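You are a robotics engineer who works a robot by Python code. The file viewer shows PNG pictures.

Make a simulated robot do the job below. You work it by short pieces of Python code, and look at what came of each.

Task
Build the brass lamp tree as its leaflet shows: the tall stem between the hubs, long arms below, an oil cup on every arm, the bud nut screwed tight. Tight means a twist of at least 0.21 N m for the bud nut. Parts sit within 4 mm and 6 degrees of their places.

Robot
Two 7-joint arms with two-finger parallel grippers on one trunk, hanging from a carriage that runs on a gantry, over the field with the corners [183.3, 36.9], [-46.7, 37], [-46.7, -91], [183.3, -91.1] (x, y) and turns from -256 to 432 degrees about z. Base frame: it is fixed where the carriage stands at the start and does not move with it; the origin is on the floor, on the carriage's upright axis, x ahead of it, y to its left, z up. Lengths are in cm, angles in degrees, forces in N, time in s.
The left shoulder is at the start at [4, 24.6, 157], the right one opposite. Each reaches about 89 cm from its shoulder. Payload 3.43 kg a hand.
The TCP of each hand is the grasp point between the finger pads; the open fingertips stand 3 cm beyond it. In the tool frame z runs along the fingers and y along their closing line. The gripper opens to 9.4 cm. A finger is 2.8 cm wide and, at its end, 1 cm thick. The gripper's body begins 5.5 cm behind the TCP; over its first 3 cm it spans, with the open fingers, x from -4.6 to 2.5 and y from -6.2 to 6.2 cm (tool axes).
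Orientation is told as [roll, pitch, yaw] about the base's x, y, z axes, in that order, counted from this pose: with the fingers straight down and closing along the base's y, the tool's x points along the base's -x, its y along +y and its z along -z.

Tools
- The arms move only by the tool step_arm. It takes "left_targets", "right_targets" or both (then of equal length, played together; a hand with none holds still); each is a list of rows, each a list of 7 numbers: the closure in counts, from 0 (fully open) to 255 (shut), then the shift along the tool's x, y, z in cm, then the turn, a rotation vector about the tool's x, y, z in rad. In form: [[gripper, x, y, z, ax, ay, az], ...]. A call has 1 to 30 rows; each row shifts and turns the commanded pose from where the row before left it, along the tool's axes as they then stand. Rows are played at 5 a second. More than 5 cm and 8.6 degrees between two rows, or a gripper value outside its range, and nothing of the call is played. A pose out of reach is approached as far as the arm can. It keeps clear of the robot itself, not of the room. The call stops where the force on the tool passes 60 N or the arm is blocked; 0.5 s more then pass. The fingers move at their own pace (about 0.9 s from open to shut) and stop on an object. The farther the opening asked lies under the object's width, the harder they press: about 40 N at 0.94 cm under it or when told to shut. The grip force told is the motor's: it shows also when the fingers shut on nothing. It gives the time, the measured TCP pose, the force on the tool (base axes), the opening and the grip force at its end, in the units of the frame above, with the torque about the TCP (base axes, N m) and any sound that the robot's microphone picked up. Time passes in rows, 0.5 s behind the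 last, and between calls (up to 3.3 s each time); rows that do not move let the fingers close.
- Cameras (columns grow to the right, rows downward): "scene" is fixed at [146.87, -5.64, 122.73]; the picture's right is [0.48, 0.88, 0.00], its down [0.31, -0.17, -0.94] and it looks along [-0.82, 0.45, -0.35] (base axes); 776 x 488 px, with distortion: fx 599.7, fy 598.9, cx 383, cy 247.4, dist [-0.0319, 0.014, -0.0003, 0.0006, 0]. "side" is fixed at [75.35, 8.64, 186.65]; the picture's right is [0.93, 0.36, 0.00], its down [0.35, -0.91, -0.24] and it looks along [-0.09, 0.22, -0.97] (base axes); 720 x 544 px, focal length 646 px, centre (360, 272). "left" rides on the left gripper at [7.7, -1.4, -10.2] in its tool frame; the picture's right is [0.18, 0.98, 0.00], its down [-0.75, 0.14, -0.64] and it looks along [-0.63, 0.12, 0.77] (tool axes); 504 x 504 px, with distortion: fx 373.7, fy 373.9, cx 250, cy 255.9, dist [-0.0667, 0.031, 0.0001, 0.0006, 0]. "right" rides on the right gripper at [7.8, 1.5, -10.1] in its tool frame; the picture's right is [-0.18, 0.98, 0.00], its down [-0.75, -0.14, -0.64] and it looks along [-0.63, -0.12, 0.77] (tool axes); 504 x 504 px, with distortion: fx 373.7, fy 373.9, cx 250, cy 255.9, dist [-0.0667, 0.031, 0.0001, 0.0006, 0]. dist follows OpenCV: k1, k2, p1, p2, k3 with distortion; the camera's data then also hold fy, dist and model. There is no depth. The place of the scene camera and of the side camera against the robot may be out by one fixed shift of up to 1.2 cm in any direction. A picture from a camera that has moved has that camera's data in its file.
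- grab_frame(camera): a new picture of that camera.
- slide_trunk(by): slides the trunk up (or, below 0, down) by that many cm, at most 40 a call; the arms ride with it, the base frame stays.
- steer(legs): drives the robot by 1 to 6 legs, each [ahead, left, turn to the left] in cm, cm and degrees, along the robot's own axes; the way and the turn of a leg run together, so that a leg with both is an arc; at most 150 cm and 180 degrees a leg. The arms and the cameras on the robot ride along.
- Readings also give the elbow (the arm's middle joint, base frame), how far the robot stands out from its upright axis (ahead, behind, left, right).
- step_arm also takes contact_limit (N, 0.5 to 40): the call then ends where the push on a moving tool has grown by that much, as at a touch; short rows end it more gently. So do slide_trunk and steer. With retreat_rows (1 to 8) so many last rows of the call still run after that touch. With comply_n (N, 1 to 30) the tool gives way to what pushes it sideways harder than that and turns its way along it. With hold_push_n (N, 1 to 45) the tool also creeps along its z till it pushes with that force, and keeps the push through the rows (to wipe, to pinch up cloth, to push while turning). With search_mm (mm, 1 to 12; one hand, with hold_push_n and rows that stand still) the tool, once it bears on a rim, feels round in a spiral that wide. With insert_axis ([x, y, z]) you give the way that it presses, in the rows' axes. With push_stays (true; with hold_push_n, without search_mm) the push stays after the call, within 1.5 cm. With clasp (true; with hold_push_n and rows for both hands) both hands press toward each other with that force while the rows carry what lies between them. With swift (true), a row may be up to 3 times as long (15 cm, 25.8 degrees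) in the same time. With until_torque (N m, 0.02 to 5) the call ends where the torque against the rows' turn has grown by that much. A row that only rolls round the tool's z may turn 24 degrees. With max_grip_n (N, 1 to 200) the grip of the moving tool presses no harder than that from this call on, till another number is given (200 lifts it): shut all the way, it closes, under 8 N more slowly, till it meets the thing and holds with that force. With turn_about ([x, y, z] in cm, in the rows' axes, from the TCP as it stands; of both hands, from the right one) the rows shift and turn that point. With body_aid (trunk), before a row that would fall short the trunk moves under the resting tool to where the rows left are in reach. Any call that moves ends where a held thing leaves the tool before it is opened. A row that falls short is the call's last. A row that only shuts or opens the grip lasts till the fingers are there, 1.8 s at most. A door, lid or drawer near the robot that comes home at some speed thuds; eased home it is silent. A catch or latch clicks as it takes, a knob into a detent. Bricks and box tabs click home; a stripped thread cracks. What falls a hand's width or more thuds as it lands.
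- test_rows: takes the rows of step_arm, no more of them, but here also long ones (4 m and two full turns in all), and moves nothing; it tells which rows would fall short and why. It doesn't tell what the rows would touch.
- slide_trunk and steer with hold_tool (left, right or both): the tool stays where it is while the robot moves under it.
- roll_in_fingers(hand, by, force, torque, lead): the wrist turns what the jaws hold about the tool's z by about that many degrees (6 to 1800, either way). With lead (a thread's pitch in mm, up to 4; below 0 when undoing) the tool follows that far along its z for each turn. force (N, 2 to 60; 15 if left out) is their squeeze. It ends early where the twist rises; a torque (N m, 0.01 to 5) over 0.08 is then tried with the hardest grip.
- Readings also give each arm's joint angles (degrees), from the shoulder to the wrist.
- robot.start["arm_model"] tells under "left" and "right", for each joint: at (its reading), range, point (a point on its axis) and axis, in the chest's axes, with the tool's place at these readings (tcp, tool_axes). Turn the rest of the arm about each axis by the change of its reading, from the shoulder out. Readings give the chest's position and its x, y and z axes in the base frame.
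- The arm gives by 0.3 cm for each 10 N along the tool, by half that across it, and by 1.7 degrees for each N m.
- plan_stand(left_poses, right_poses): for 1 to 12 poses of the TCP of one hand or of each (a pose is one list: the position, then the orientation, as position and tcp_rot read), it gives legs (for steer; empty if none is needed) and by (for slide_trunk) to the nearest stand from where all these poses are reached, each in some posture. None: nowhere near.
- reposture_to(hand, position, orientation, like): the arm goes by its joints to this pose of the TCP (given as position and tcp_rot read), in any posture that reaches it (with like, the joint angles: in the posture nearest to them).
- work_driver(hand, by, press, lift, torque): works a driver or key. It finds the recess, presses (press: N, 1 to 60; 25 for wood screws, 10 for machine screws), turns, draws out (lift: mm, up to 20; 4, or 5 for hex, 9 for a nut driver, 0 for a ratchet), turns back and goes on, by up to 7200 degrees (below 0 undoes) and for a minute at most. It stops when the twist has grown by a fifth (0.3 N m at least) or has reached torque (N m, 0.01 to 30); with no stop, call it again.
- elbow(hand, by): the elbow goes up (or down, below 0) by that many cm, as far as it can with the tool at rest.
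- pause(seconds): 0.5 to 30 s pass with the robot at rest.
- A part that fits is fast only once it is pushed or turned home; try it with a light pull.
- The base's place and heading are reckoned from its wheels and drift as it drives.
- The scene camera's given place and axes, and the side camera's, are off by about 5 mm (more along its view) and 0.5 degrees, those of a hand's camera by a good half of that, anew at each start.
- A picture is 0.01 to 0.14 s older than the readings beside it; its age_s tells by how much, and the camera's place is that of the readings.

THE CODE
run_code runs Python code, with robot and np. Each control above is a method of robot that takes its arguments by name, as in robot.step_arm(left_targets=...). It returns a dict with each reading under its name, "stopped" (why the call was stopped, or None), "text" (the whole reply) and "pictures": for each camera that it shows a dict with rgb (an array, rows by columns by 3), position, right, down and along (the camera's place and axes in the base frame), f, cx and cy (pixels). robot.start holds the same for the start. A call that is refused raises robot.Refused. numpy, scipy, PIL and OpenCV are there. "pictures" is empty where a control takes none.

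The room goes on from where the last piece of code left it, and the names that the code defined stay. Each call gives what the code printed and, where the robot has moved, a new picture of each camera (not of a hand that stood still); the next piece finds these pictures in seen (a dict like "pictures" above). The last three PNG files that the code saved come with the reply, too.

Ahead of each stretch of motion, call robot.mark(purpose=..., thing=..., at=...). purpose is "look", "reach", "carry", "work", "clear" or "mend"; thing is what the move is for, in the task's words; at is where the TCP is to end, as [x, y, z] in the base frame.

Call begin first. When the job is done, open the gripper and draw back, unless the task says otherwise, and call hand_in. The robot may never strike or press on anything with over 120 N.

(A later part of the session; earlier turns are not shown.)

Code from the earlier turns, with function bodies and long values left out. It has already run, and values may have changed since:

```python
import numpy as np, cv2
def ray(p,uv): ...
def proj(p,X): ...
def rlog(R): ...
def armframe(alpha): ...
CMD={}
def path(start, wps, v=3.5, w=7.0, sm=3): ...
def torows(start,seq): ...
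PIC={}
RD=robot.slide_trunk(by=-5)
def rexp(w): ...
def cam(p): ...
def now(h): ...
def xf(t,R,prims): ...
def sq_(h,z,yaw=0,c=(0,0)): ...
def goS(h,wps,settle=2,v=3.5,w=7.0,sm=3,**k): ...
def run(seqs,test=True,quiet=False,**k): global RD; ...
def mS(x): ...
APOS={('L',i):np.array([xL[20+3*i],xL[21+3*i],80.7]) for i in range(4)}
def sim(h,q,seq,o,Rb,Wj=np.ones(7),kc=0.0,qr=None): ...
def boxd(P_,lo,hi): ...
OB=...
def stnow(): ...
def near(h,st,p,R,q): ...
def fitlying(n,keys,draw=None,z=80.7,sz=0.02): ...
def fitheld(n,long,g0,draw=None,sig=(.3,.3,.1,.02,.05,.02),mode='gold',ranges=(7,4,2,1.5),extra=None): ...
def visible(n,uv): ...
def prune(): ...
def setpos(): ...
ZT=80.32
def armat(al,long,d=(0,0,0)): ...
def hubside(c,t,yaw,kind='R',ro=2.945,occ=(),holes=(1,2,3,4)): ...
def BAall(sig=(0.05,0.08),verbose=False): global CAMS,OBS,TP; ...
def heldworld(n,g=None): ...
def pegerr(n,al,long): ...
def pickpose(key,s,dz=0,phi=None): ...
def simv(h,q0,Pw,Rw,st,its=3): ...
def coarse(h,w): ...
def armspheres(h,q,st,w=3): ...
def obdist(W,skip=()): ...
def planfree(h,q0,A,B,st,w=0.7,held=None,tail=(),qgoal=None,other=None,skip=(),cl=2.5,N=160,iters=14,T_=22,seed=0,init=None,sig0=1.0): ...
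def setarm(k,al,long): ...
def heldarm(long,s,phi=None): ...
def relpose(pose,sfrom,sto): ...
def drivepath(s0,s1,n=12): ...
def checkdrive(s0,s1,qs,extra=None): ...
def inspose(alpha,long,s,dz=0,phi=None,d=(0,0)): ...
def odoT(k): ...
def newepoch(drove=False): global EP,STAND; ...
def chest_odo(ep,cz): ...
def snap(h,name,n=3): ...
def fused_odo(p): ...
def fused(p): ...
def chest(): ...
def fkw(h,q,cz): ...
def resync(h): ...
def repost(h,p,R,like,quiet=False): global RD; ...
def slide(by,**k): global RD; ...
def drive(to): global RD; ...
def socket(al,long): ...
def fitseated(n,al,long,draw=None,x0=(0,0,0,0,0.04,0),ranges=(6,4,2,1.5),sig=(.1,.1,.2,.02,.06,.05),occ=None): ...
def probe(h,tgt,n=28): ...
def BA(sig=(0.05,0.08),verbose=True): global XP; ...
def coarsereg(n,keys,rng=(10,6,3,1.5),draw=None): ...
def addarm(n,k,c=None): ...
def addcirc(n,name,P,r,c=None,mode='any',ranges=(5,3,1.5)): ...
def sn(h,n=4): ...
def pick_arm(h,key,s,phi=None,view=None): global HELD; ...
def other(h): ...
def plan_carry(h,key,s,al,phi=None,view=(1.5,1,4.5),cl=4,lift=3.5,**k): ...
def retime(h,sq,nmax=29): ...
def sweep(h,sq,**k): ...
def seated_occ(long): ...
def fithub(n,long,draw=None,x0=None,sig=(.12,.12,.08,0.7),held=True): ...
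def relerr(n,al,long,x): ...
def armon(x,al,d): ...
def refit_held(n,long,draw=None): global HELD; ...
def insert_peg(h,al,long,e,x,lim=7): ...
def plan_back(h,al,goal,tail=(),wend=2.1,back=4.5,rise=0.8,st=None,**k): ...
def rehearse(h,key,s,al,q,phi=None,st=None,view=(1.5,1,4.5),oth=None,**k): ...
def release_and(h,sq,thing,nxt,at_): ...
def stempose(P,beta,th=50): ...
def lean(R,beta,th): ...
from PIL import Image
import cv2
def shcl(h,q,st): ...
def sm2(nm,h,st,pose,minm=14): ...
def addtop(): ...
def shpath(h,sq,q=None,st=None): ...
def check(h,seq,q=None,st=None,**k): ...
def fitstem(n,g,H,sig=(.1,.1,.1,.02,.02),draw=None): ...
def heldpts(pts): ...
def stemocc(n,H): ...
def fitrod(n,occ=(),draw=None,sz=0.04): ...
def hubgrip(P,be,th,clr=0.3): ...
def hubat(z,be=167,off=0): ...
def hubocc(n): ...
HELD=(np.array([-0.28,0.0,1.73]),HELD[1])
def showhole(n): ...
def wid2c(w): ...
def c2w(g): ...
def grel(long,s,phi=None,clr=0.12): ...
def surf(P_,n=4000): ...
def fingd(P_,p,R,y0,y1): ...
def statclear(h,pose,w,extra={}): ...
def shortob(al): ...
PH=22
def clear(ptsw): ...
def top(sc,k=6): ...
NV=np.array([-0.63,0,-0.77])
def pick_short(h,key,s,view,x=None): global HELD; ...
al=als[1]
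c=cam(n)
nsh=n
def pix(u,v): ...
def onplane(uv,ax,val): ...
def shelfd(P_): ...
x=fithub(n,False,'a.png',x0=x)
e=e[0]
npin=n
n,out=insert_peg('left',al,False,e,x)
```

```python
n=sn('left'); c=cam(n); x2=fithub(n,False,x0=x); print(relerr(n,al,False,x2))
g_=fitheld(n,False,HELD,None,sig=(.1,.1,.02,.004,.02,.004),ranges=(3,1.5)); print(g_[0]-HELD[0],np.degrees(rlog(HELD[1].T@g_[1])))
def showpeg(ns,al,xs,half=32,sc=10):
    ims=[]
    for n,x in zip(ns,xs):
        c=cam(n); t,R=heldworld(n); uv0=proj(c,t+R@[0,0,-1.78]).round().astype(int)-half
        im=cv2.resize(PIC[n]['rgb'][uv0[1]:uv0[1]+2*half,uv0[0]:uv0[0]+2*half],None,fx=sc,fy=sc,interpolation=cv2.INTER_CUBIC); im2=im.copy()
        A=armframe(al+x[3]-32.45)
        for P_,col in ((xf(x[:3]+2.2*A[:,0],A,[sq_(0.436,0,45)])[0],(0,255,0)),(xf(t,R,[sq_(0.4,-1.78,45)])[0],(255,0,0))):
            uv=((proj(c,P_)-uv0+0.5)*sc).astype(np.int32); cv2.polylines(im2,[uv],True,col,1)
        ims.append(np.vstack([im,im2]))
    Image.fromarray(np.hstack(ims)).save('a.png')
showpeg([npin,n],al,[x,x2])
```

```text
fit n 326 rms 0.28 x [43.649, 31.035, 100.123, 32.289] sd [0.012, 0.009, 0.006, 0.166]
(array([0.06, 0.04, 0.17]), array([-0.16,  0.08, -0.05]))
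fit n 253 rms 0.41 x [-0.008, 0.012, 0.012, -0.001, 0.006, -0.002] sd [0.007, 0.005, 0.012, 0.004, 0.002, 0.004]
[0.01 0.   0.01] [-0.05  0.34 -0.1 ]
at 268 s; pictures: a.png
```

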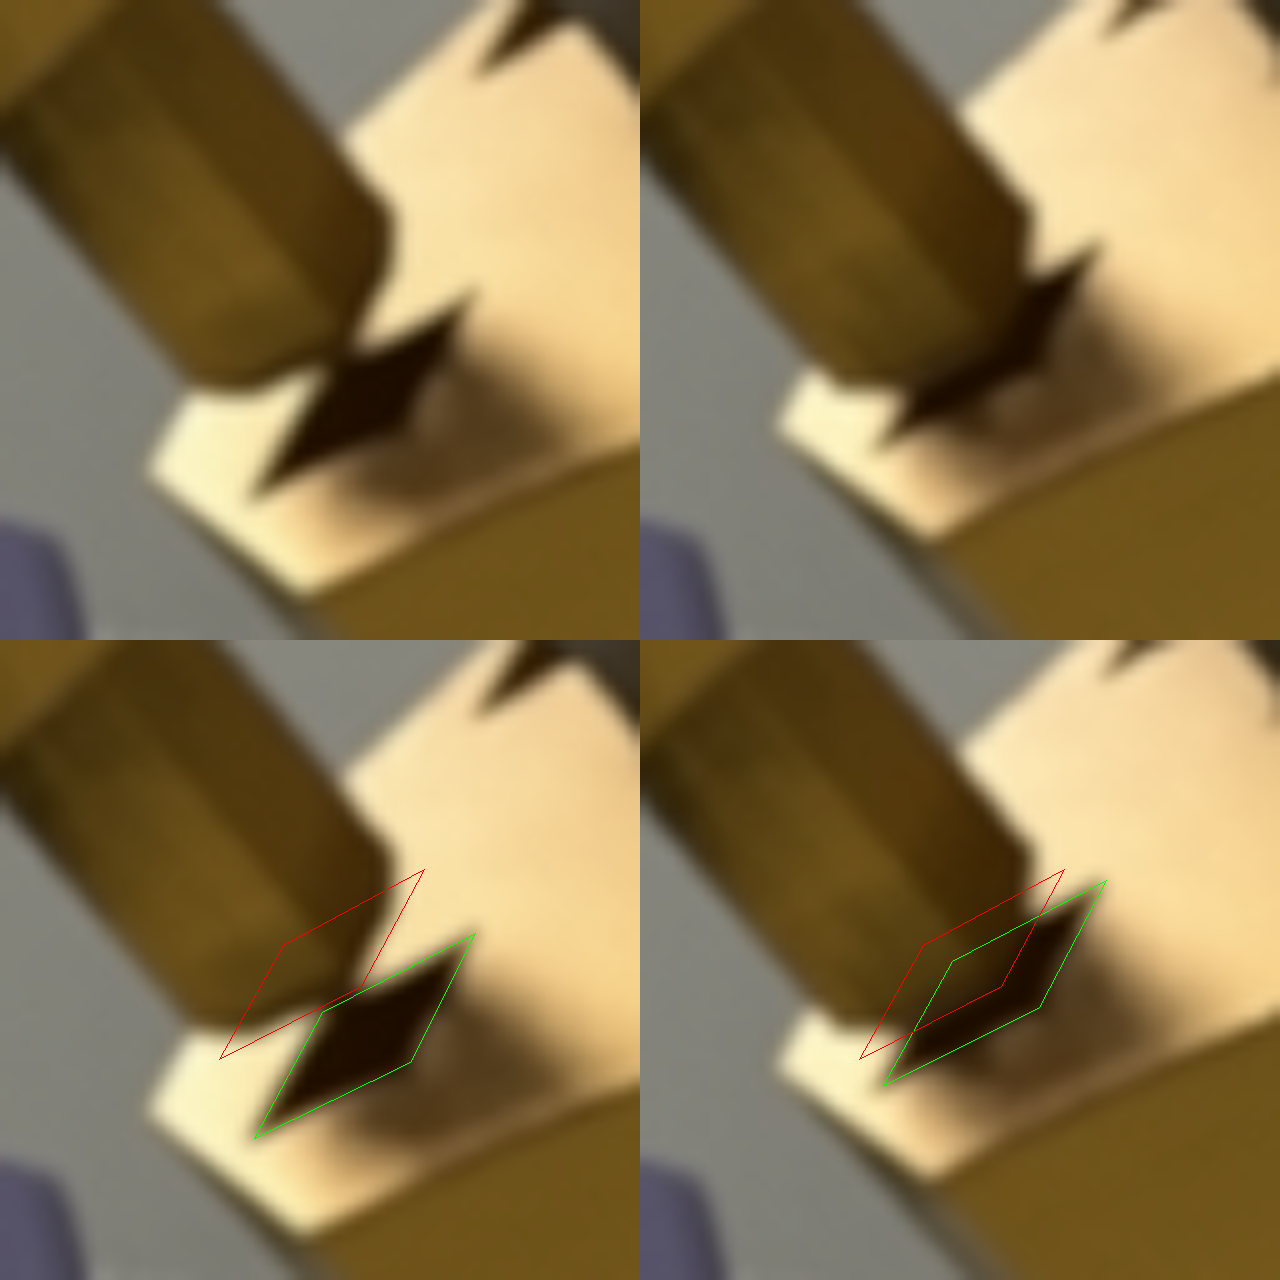

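```python
h='left'; p,R=CMD[h]; d=armframe(al)@np.array([-0.08,0.10,0])
r=goS(h,[(p+d+[0,0,0.02],R,255,0.07),(p+d-[0,0,0.5],R,255,0.13),(p+d-[0,0,1.5],R,255,0.3),(p+d-[0,0,2.2],R,255,0.15)],sm=1,contact_limit=7,settle=2); n=sn(h); print(relerr(n,al,False,x2))
```

```text
t 270.1 chest z 150.71 
  ! stops so far: 1 
  ! stopped in row 6 (left hand): the force on the tool changed by as much as was asked; the commanded pose now lies on the row's line, as far along as the tool got
  left [ 42.16  37.1  102.04] err [0. 0. 0.] [0. 0. 0.] F [-0.5, -0.4, 1.9] T [-0.14, -0.03, 0.01] w 0.6 39.3 
    q [-33.8, 59.2, -51.3, 76.0, -12.5, 92.3, 112.6] elb [23.41, 49.75, 133.6]
(array([-0.16,  0.04,  0.21]), array([-0.56,  0.13,  0.16]))
at 270 s; pictures: scene, side
```

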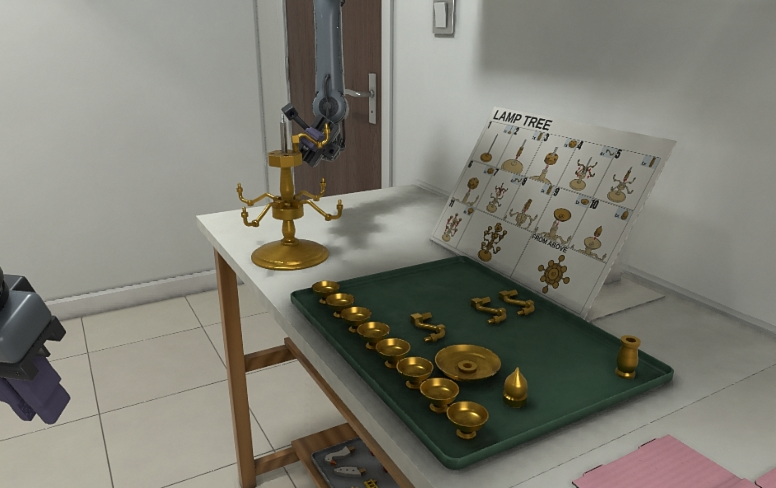

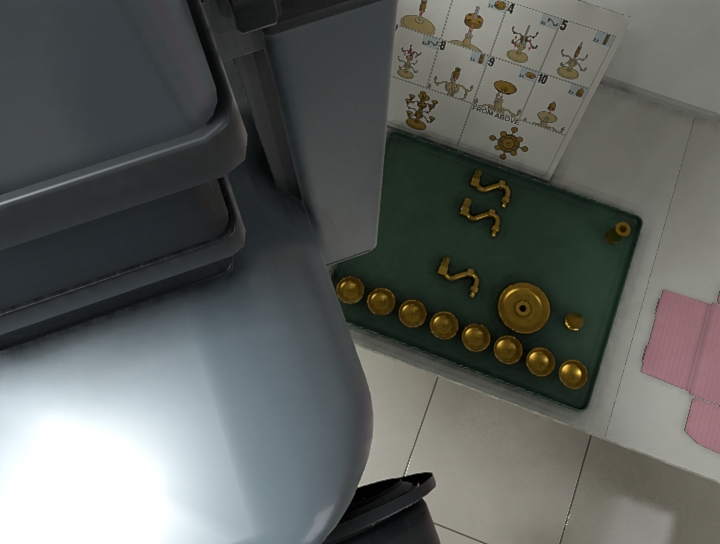

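```python
n=sn('left'); x3=fithub(n,False,x0=x2); print(relerr(n,al,False,x3))
pk=[k for k in PIC if k[0]=='l'][-8:]; print(pk)
for k in pk:
    g_=fitheld(k,False,HELD,'b.png' if k==nsh else None,sig=(.3,.3,.3,.1,.1,.1),ranges=(3,2,1.5))
    print(k,'tip shift (arm axes)',HELD[1].T@(g_[0]+g_[1]@[0,0,-1.78]-HELD[0]-HELD[1]@[0,0,-1.78]),'rot',np.degrees(rlog(HELD[1].T@g_[1])))
showpeg([npin,n],al,[x,x3]); print(cam(n)['position'])
```

```text
fit n 312 rms 0.31 x [43.678, 30.991, 100.166, 32.275] sd [0.012, 0.008, 0.006, 0.181]
(array([-0.12,  0.08,  0.17]), array([-0.56,  0.13,  0.17]))
['l139', 'l140', 'l141', 'l142', 'l143', 'l144', 'l145', 'l146']
fit n 306 rms 0.37 x [0.04, 0.081, -0.017, -0.026, -0.049, -0.01] sd [0.01, 0.006, 0.013, 0.012, 0.002, 0.009]
l139 tip shift (arm axes) [ 0.04 -0.   -0.17] rot [-1.51 -2.82 -0.57]
fit n 275 rms 0.34 x [0.018, 0.062, 0.001, -0.018, -0.004, 0.038] sd [0.009, 0.006, 0.012, 0.012, 0.002, 0.01]
l140 tip shift (arm axes) [-0.02 -0.14 -0.04] rot [-1.04 -0.21  2.17]
fit n 256 rms 0.39 x [-0.027, 0.023, 0.042, -0.05, -0.01, 0.01] sd [0.008, 0.007, 0.014, 0.012, 0.002, 0.009]
l141 tip shift (arm axes) [ 0.02 -0.19 -0.03] rot [-2.87 -0.55  0.59]
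fit n 245 rms 0.39 x [-0.071, 0.057, 0.15, -0.091, -0.01, 0.016] sd [0.009, 0.007, 0.015, 0.012, 0.002, 0.009]
l142 tip shift (arm axes) [ 0.01 -0.42 -0.03] rot [-5.19 -0.56  0.92]
fit n 245 rms 0.39 x [-0.021, 0.008, -0.006, -0.039, 0.01, -0.042] sd [0.01, 0.008, 0.021, 0.011, 0.002, 0.009]
l143 tip shift (arm axes) [-0.03  0.03  0.02] rot [-2.22  0.56 -2.4 ]
fit n 254 rms 0.40 x [-0.03, 0.014, 0.023, -0.032, 0.007, -0.031] sd [0.009, 0.008, 0.02, 0.011, 0.002, 0.01]
l144 tip shift (arm axes) [-0.02 -0.02  0.01] rot [-1.84  0.41 -1.75]
fit n 240 rms 0.38 x [-0.041, 0.04, 0.08, -0.063, -0.009, 0.026] sd [0.009, 0.007, 0.015, 0.012, 0.002, 0.009]
l145 tip shift (arm axes) [ 0.02 -0.3  -0.03] rot [-3.59 -0.49  1.49]
fit n 253 rms 0.41 x [-0.026, 0.01, 0.009, -0.04, 0.007, -0.036] sd [0.01, 0.008, 0.02, 0.011, 0.002, 0.009]
l146 tip shift (arm axes) [-0.02 -0.01  0.02] rot [-2.28  0.4  -2.06]
[ 29.56  38.05 105.05]
at 270 s; pictures: b.png, a.png
```

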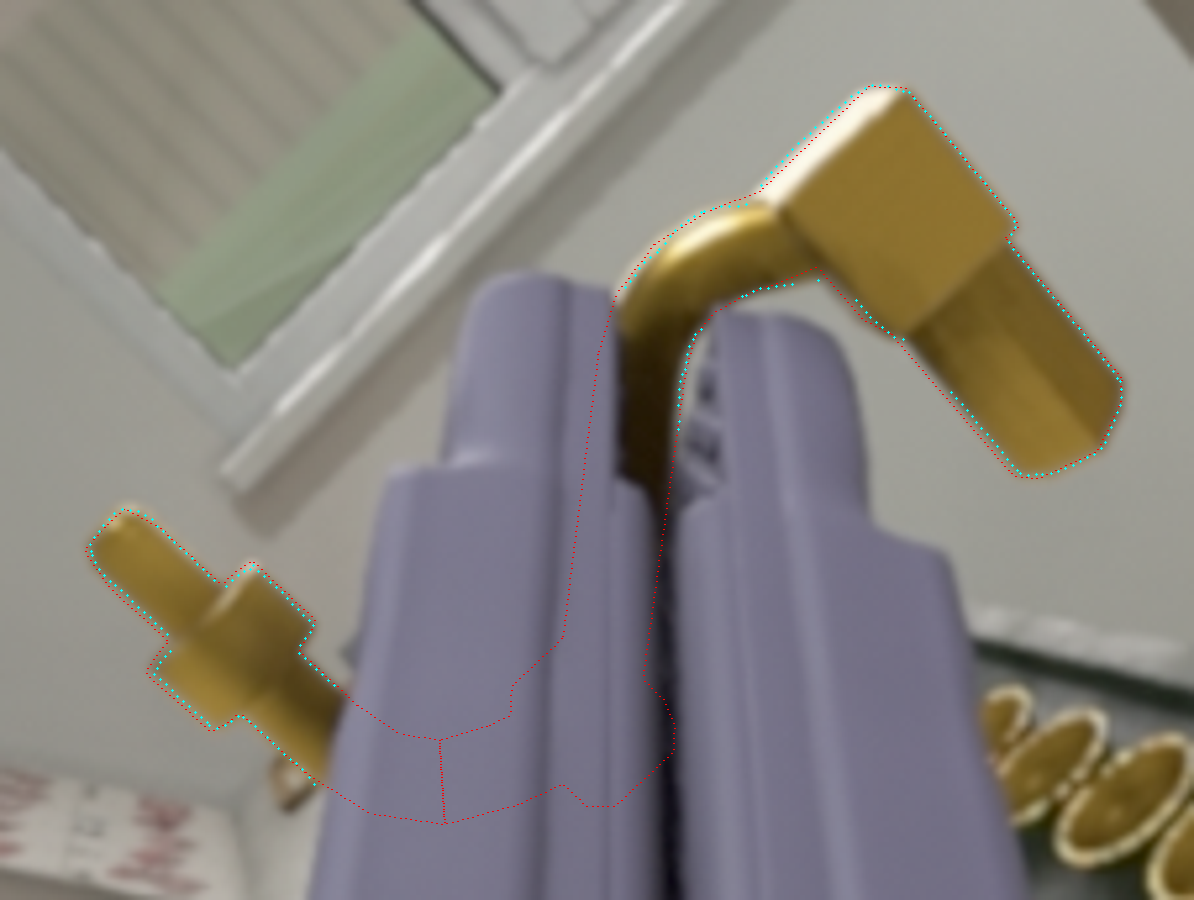

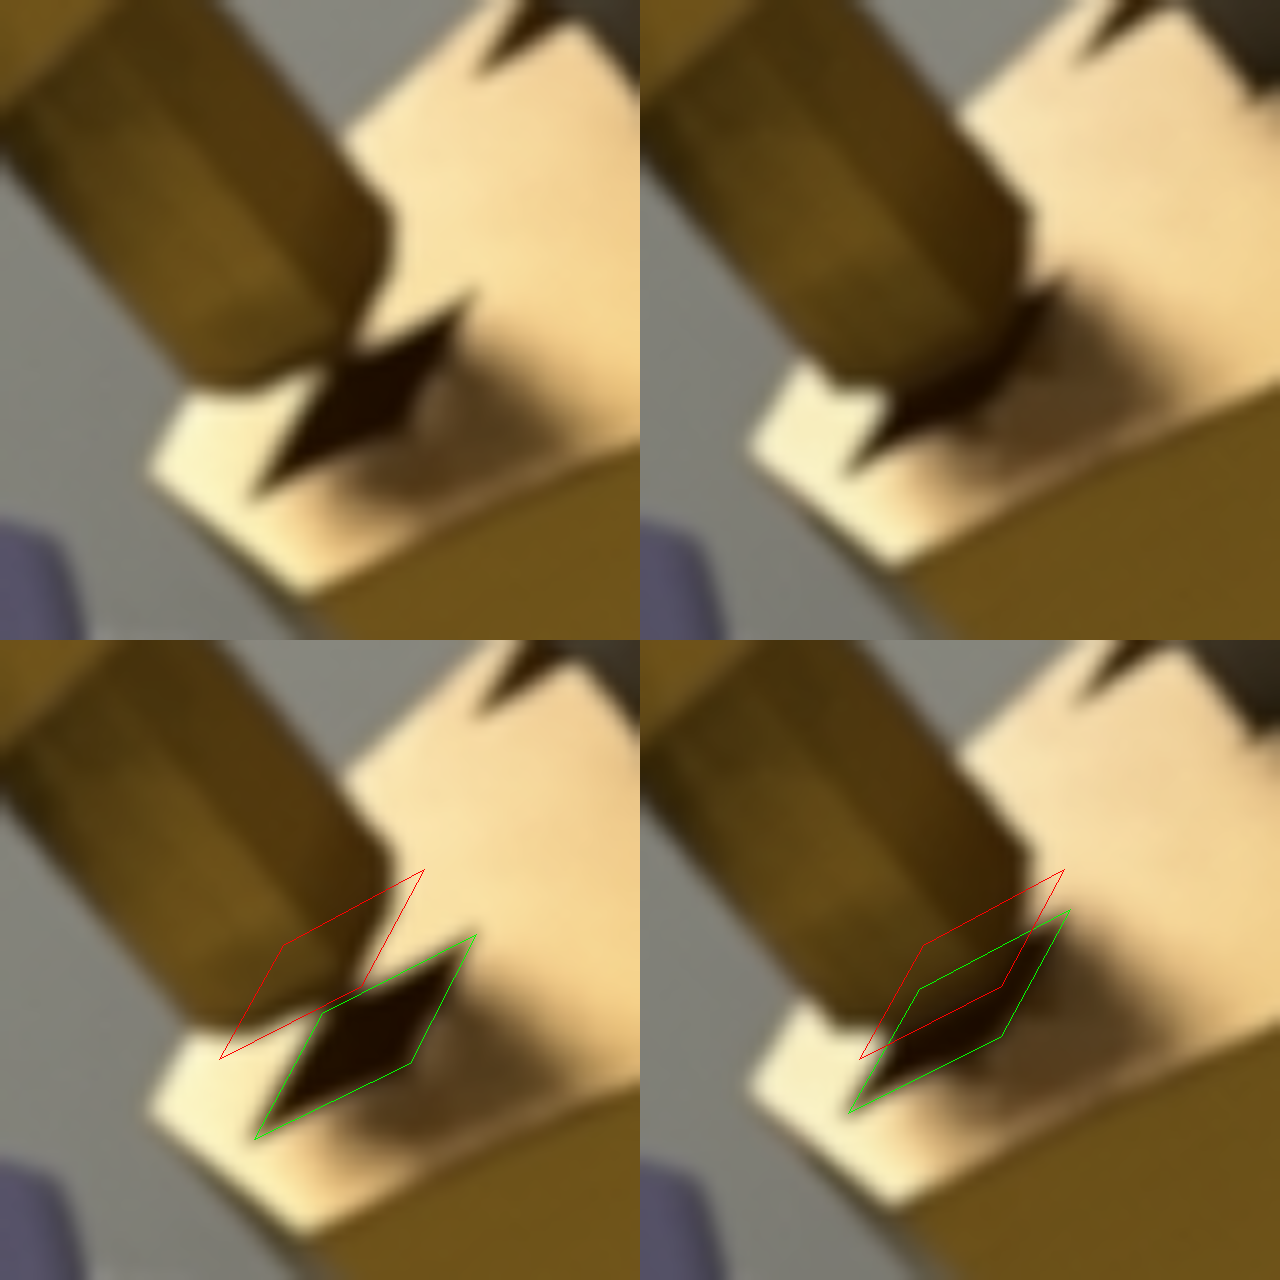

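```python
ims=[]; ims2=[]
for k in('l139','l140','l141','l145'):
    ims.append(cv2.resize(PIC[k]['rgb'][115:205,262:352],None,fx=7,fy=7,interpolation=cv2.INTER_CUBIC))
    ims2.append(cv2.resize(PIC[k]['rgb'][195:255,138:198],None,fx=7,fy=7,interpolation=cv2.INTER_CUBIC))
Image.fromarray(np.vstack([np.hstack(ims[:2]),np.hstack(ims[2:])])).save('a.png'); Image.fromarray(np.vstack([np.hstack(ims2[:2]),np.hstack(ims2[2:])])).save('b.png')
```

```text
['findedges']
at 270 s; pictures: a.png, b.png
```

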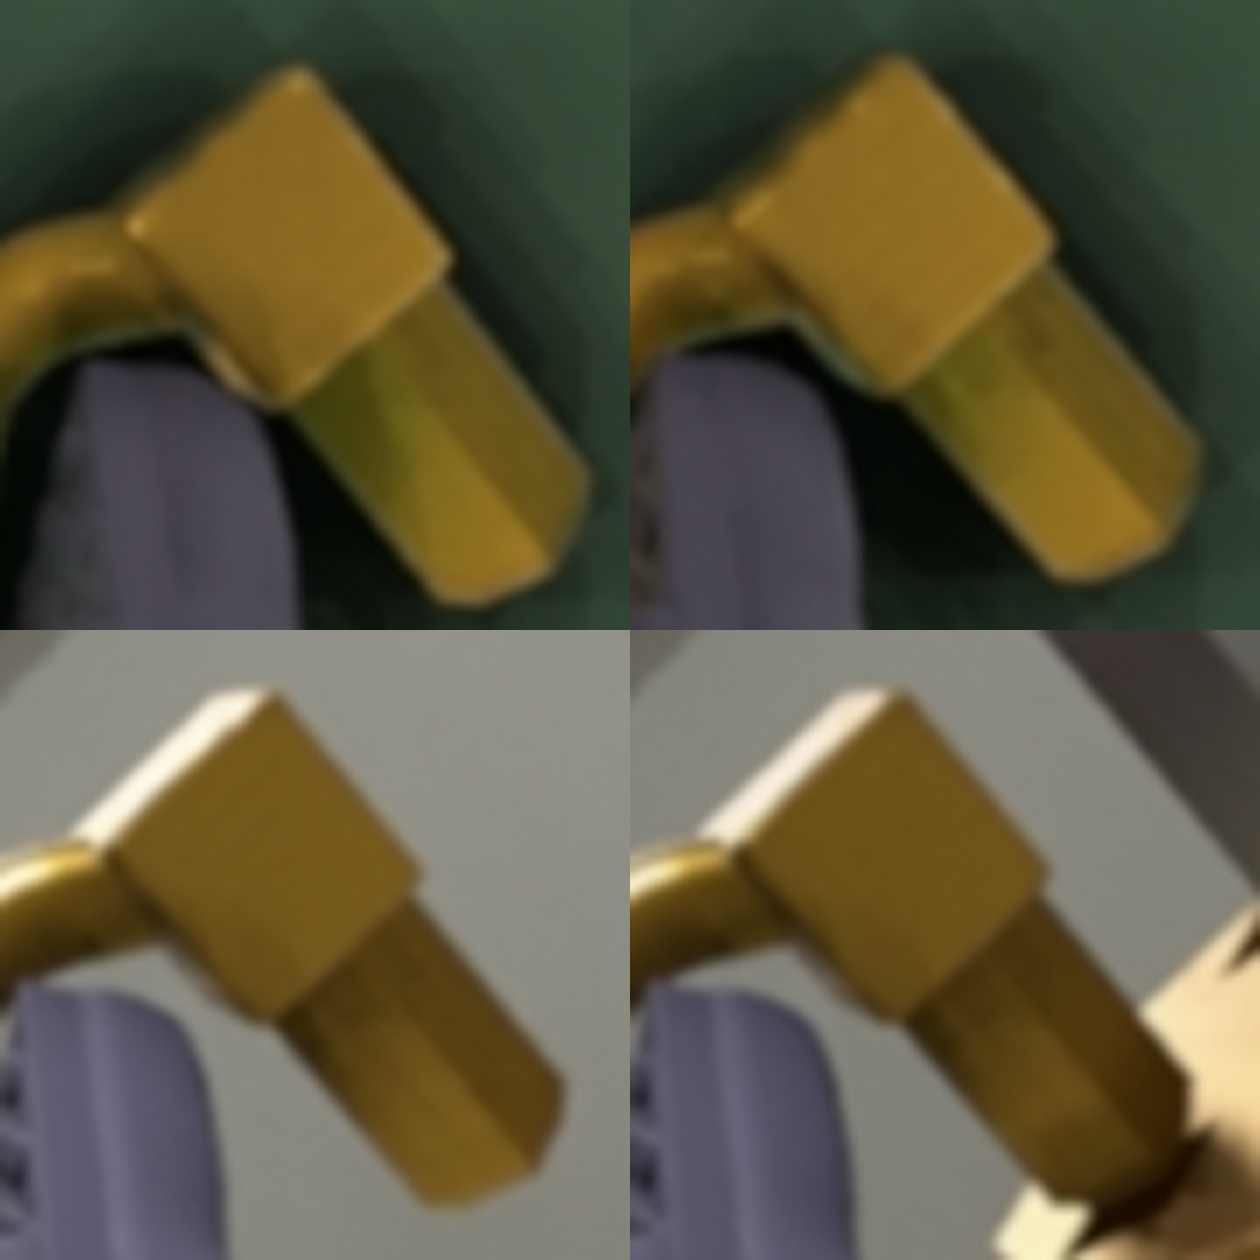

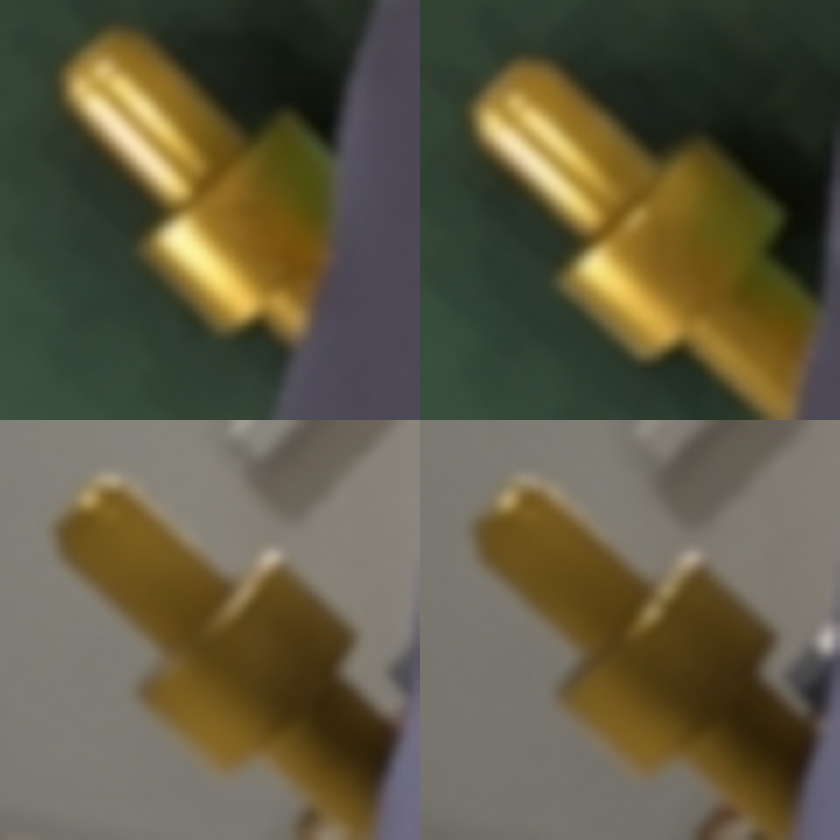

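```python
h='left'; resync(h); p,R=CMD[h]; d=armframe(al)@np.array([0.11,0.38,0])
r=goS(h,[(p+0.3*d+[0,0,0.12],R,255,0.17),(p+d+[0,0,0.1],R,255,0.14),(p+d-[0,0,0.5],R,255,0.13),(p+d-[0,0,1.4],R,255,0.3),(p+d-[0,0,2.1],R,255,0.15)],sm=1,contact_limit=7,settle=2); n=sn(h); x4=fithub(n,False,x0=x3); print(relerr(n,al,False,x4)); showpeg([n],al,[x4])
```

```text
t 273.6 chest z 150.71 
  ! stops so far: 1 
  ! stopped in row 15 (left hand): the force on the tool changed by as much as was asked; the commanded pose now lies on the row's line, as far along as the tool got
  left [ 41.75  37.37 100.41] err [0. 0. 0.] [0. 0. 0.] F [-0.4, -0.3, 0.8] T [-0.19, 0.02, 0.02] w 0.6 39.6 
    q [-30.5, 57.2, -54.4, 71.3, -12.4, 93.9, 112.9] elb [24.04, 49.25, 132.02]
fit n 301 rms 0.30 x [43.599, 31.027, 100.147, 33.644] sd [0.013, 0.01, 0.005, 0.269]
(array([ 0.05,  0.42, -1.47]), array([ 0.02,  0.27, -1.18]))
at 274 s; pictures: scene, left, side, a.png
```

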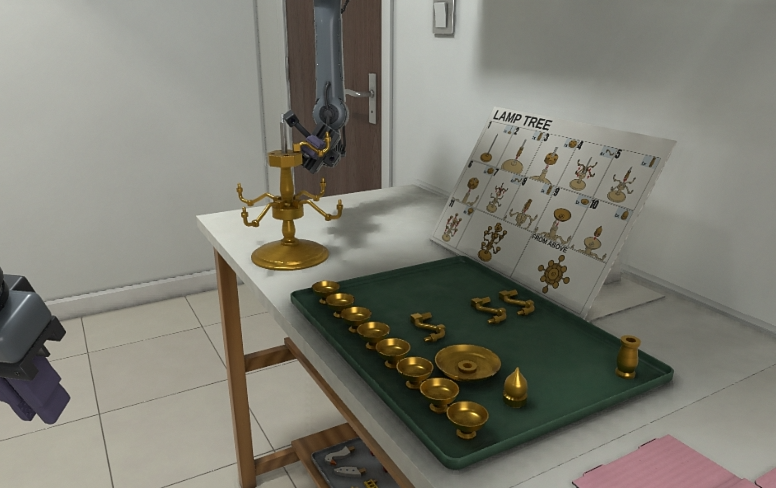

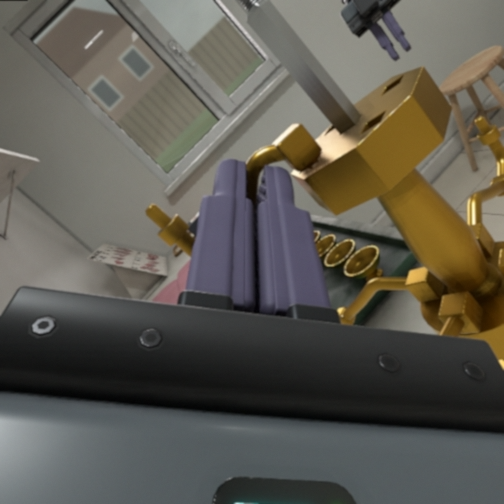

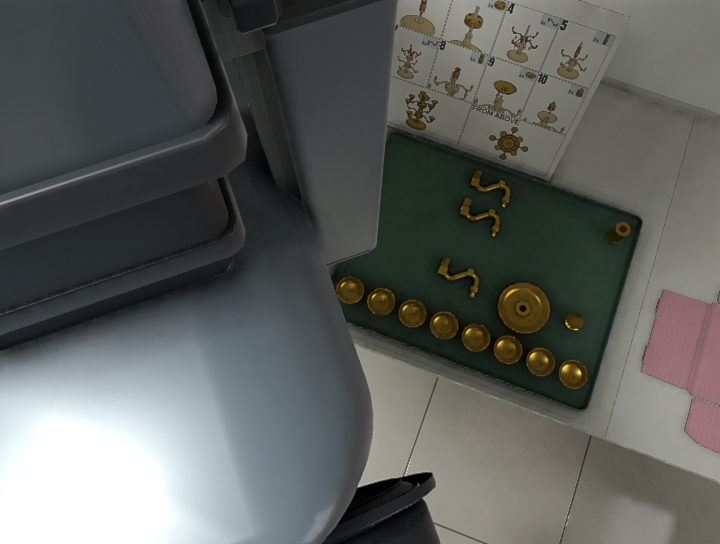

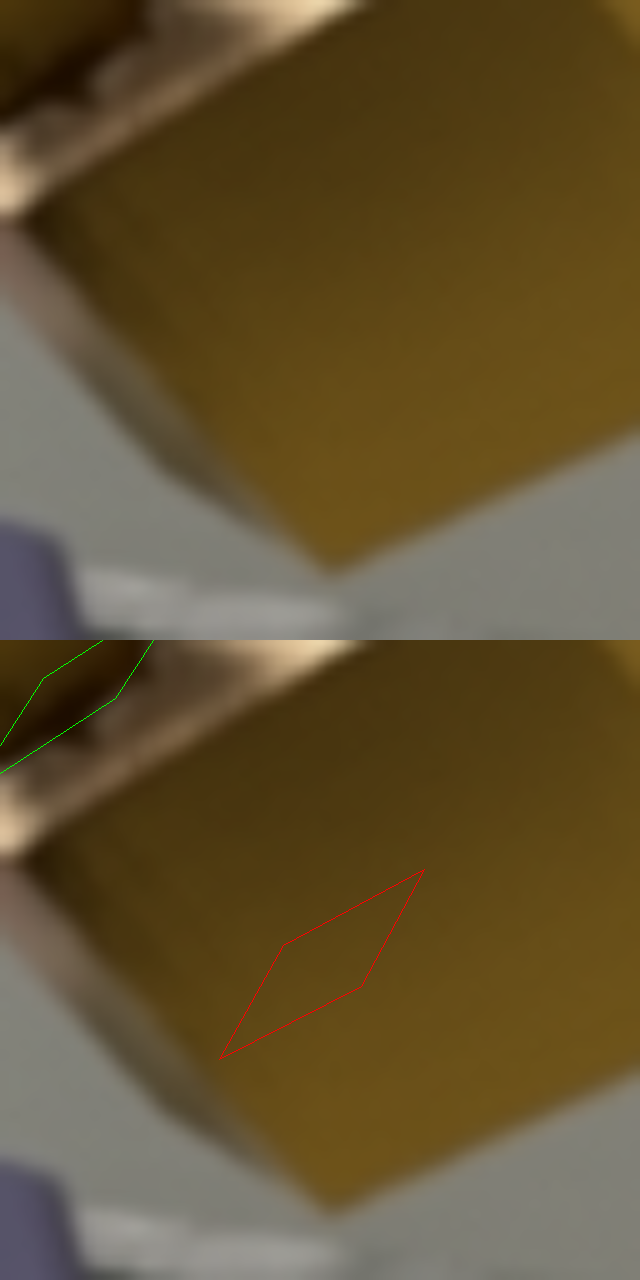

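```python
c=cam(n); im=cv2.resize(PIC[n]['rgb'][110:200,255:345],None,fx=10,fy=10,interpolation=cv2.INTER_CUBIC); im=(255*(im/255.)**0.7).astype(np.uint8)
A=armframe(al); im2=im.copy()
for P_,col in ((xf(x4[:3]+2.2*A[:,0],A,[sq_(0.6,0)])[0],(0,255,0)),(xf(x4[:3]+2.2*A[:,0],A,[sq_(0.6,1.31)])[0],(0,255,0))):
    uv=((proj(c,P_)-[255,110]+0.5)*10).astype(np.int32); cv2.polylines(im2,[uv],True,col,1)
Image.fromarray(np.hstack([im,im2])).save('a.png')
print(statclear('left',now('left'),0.6)); print(r['left_ft_force'],r['left_ft_torque'])
```

```text
fing-hubOL 0.6, body-A122 1.1, box-A122 2.1, fing-rod 2.7, wrist-A122 3.1, fing-stemTL 3.2, fing-A122 3.6
[-0.4, -0.3, 0.8] [-0.19, 0.02, 0.02]
at 274 s; pictures: a.png
```

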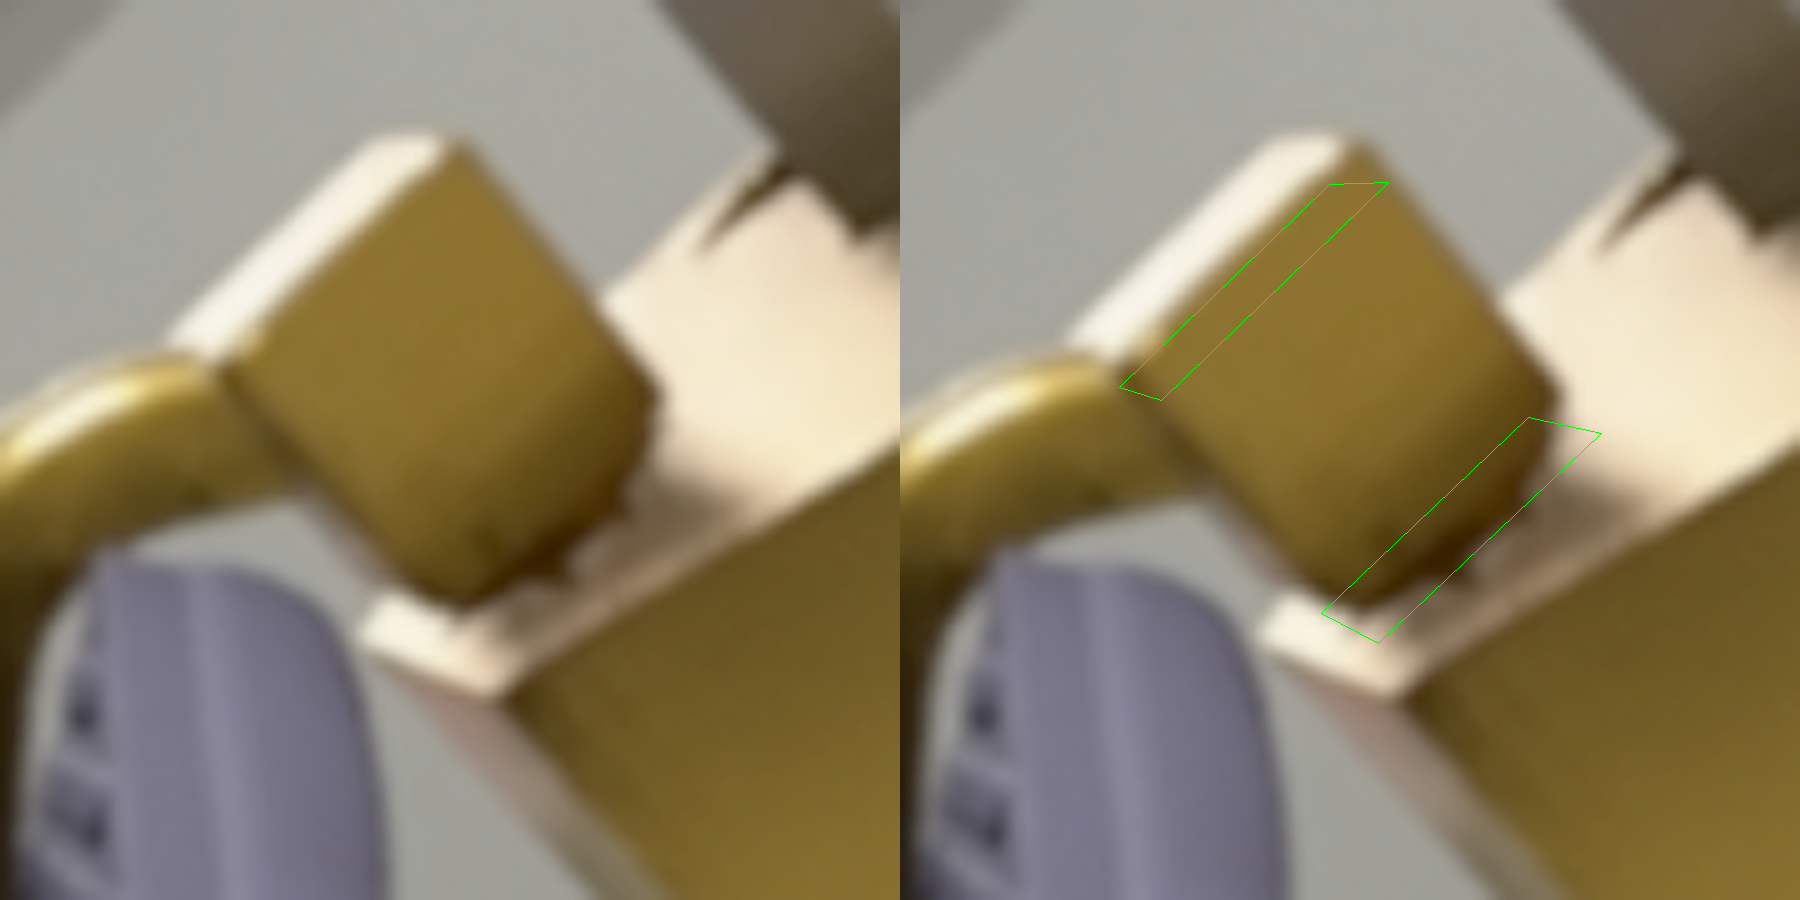

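```python
h='left'; p,R=CMD[h]; A=armframe(al); piv=x4[:3]+2.2*A[:,0]+[0,0,-0.8]; Q=rexp(np.radians(1.0)*A[:,1]); p2=piv+Q@(p-piv)
r=goS(h,[(p2-[0,0,0.05],Q@R,255,0.07),(p2-[0,0,0.55],Q@R,255,0.12)],sm=1,contact_limit=8,settle=2); n=sn(h); x4=fithub(n,False,x0=x4); print(relerr(n,al,False,x4))
def showblock(n,al,x):
    c=cam(n); A=armframe(al); uv0=proj(c,x[:3]+2.2*A[:,0]+[0,0,0.3]).round().astype(int)-40
    im=cv2.resize(PIC[n]['rgb'][uv0[1]:uv0[1]+80,uv0[0]:uv0[0]+80],None,fx=9,fy=9,interpolation=cv2.INTER_CUBIC); im=(255*(im/255.)**0.7).astype(np.uint8); im2=im.copy()
    for z in(0,1.31):
        uv=((proj(c,xf(x[:3]+2.2*A[:,0],A,[sq_(0.6,z)])[0])-uv0+0.5)*9).astype(np.int32); cv2.polylines(im2,[uv],True,(0,255,0),1)
    Image.fromarray(np.hstack([im,im2])).save('a.png')
showblock(n,al,x4)
```

```text
t 275.5 chest z 150.71 
  ! stops so far: 1 
  ! stopped in row 7 (left hand): the force on the tool changed by as much as was asked; the commanded pose now lies on the row's line, as far along as the tool got
  left [ 41.78  37.36 100.16] err [0. 0. 0.] [0. 0. 0.] F [0.2, 0.0, 1.6] T [-0.04, 0.0, 0.01] w 0.6 40.0 
    q [-29.5, 56.4, -55.3, 69.9, -12.8, 95.1, 113.5] elb [24.02, 49.46, 131.53]
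fit n 272 rms 0.34 x [43.516, 31.072, 100.238, 32.186] sd [0.015, 0.012, 0.006, 0.357]
(array([-0.03,  0.34, -1.7 ]), array([-0.34,  1.6 ,  0.27]))
at 275 s; pictures: scene, side, a.png
```

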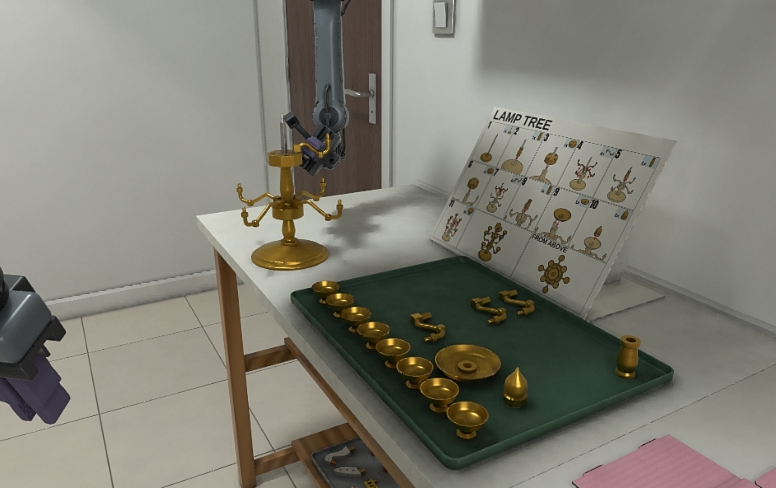

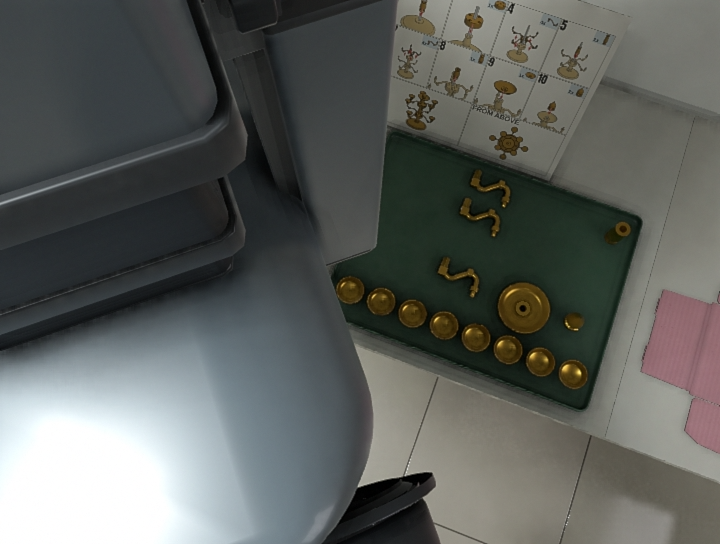

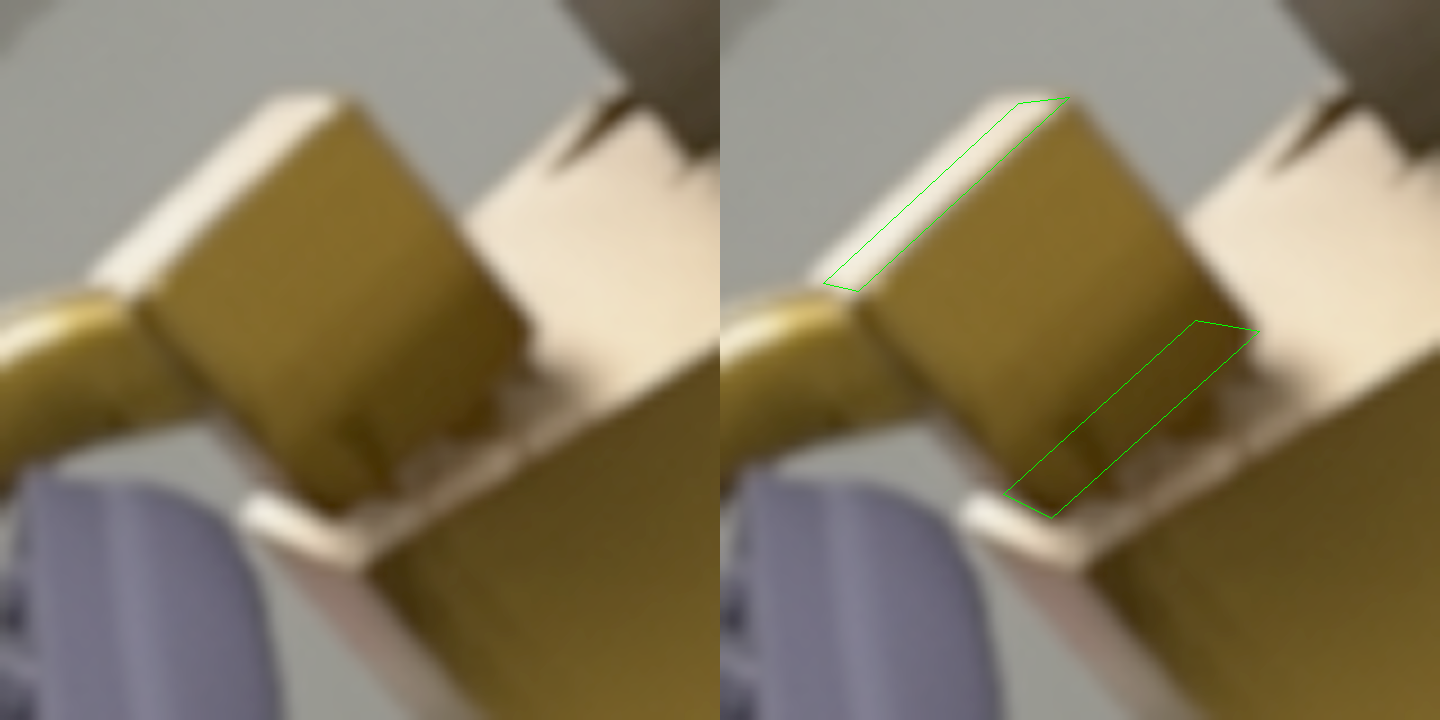

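```python
setarm(('S',1),al,False)
def plan_back2(h,al,goal,tail=(),wend=1.35,st=None,lead_only=False,**k):
    p,R=CMD[h]; A=armframe(al); v=A[:,1]; st=stnow() if st is None else st; o,Rb=chest(); p=p-0.08*(A@NV)
    lead=[(p+1.6*v+[0,0,0.05],R,None,0.9),(p+4.5*v+0.5*A[:,0]+[0,0,1.6],R,None,2.2)]; q=sim(h,RD[h+'_joint angles'],path((p,R,0),lead),o,Rb)[-1][0]
    w_=planfree(h,q,lead[-1][:2],goal,st,w=1.4,tail=tail,other=other(h),**k)
    sq=retime(h,path((p,R,wid2c(1.05)),lead+w_)); sq=[a[:2]+(wid2c(1.05) if i<8 else wid2c(wend),) for i,a in enumerate(sq)]
    q=check(h,sq,skip=('A%d'%round(al),)); return sq,q
def release2(h,al,sq,thing,nxt,at_):
    p,R=CMD[h]; robot.mark(purpose='clear',thing=thing,at=sq[3][0].tolist())
    run({h:[(p,R,wid2c(1.05)),(p,R,wid2c(1.05)),(p-0.08*(armframe(al)@NV),R,wid2c(1.05))]},quiet=True); print('opened to',RD[h+'_grip_width'],RD[h+'_ft_force'])
    robot.mark(purpose='reach',thing=nxt,at=np.array(at_).tolist())
    return sweep(h,sq)
key=('S',2); SB=[]
for sd in(0,1,2):
    SB.append(plan_back2('left',al,pickpose(key,-1,5.5,PH),tail=[pickpose(key,-1,0,PH)],cl=4,iters=20,T_=26,sig0=.7,seed=sd))
    check('left',path(SB[-1][0][-1],[pickpose(key,-1,0,PH)],v=1.5),SB[-1][1],skip=('S2',))
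```

```text
plan cost 55.4 clear 2.3 margin 18 [[45, 49, 99], [54, 56, 98], [64, 54, 97], [75, 50, 95], [84, 49, 90], [86, 49, 88]]
 rows 29 min margin 17 (j6 row 3) max err 0.00 end q [ 19.  -5.   1.  52. -61. -96.  62.] elbow [ 61.  41. 120.] max dq 12
   near: fing-hubOL 0.3@0, body-A122 1.1@0, box-A122 1.9@0, fing-rod 2.7@0, fing-stemTL 3.0@0, wrist-A122 3.2@0, fing-A122 3.2@0, upper-shelf 3.2@4, fore-shelf 3.7@4
   shelf 4.2@4 elbow [ 24.  50. 133.] min j2 -5
 rows 6 min margin 19 (j2 row 0) max err 0.00 end q [ 24.  -1. -13.  36. -47. -79.  55.] elbow [ 62.  44. 121.] max dq 4
   near: fing-tray 0.2@5, fing-table 0.5@5, fing-S3 2.4@5
   shelf 13.2@5 elbow [ 62.  44. 121.] min j2 -4
 plan cost 54.2 clear 2.2 margin 17 [[44, 48, 99], [55, 54, 96], [68, 51, 95], [77, 47, 95], [82, 46, 94], [83, 47, 92]]
 rows 29 min margin 17 (j6 row 3) max err 0.00 end q [ 18.  -5.   1.  54. -58. -96.  59.] elbow [ 61.  41. 120.] max dq 14
   near: fing-hubOL 0.3@0, body-A122 1.1@0, box-A122 1.9@0, fing-rod 2.7@0, fing-stemTL 3.0@0, wrist-A122 3.2@0, fing-A122 3.2@0, upper-shelf 3.5@4
   shelf 4.5@4 elbow [ 24.  50. 133.] min j2 -6
 rows 6 min margin 18 (j2 row 0) max err 0.00 end q [ 24.  -1. -12.  37. -45. -79.  53.] elbow [ 62.  44. 121.] max dq 4
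   near: fing-tray 0.2@5, fing-table 0.5@5, fing-S3 2.4@5
   shelf 13.4@5 elbow [ 62.  44. 121.] min j2 -5
 plan cost 54.7 clear 2.0 margin 18 [[45, 48, 97], [57, 53, 93], [70, 53, 93], [76, 51, 93], [78, 51, 92], [79, 50, 91]]
 rows 29 min margin 17 (j6 row 2) max err 0.00 end q [ 18.  -5.   1.  53. -60. -96.  61.] elbow [ 61.  41. 120.] max dq 13
   near: fing-hubOL 0.3@0, body-A122 1.1@0, box-A122 1.9@0, fing-rod 2.7@0, fing-stemTL 3.0@0, wrist-A122 3.2@0, fing-A122 3.2@0, upper-shelf 3.7@3
   shelf 4.7@3 elbow [ 24.  50. 133.] min j2 -5
 rows 6 min margin 19 (j2 row 0) max err 0.00 end q [ 24.  -1. -13.  36. -47. -79.  55.] elbow [ 62.  44. 121.] max dq 4
   near: fing-tray 0.2@5, fing-table 0.5@5, fing-S3 2.4@5
   shelf 13.2@5 elbow [ 62.  44. 121.] min j2 -4
at 275 s; pictures: none, as the robot has not moved
```

```python
sq=SB[1][0]; print(robot.test_rows(left_targets=torows(CMD['left'],sq))['text'])
r=release2('left',al,sq,'short arm','short arm',pickpose(key,-1,0,PH)[0]); n=sn('left')
if not r['stopped']: x=fitlying(n,[key],'a.png',z=ZT+0.61,sz=0.03); print(APOS[key])
```

```text
every row is in reach
opened to 1.0 [0.7, -0.5, -0.5]
t 282.5 chest z 150.79 
  ! stops so far: 1
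  left [82.84 49.41 89.24] err [-0.07  0.08 -0.  ] [ 0.22 -0.09 -0.15] F [0.6, 0.5, -0.7] T [-0.02, 0.02, 0.01] w 1.27 0.2 
    q [16.8, -5.3, 0.9, 55.1, -54.5, -96.5, 55.8] elb [60.15, 40.55, 119.23]
fit n 201 rms 0.33 x [79.443, 49.182, 0.04, 80.973] sd [0.005, 0.006, 0.111, 0.023]
[79.39 49.27 80.93]
at 283 s; pictures: scene, left, side, a.png
```

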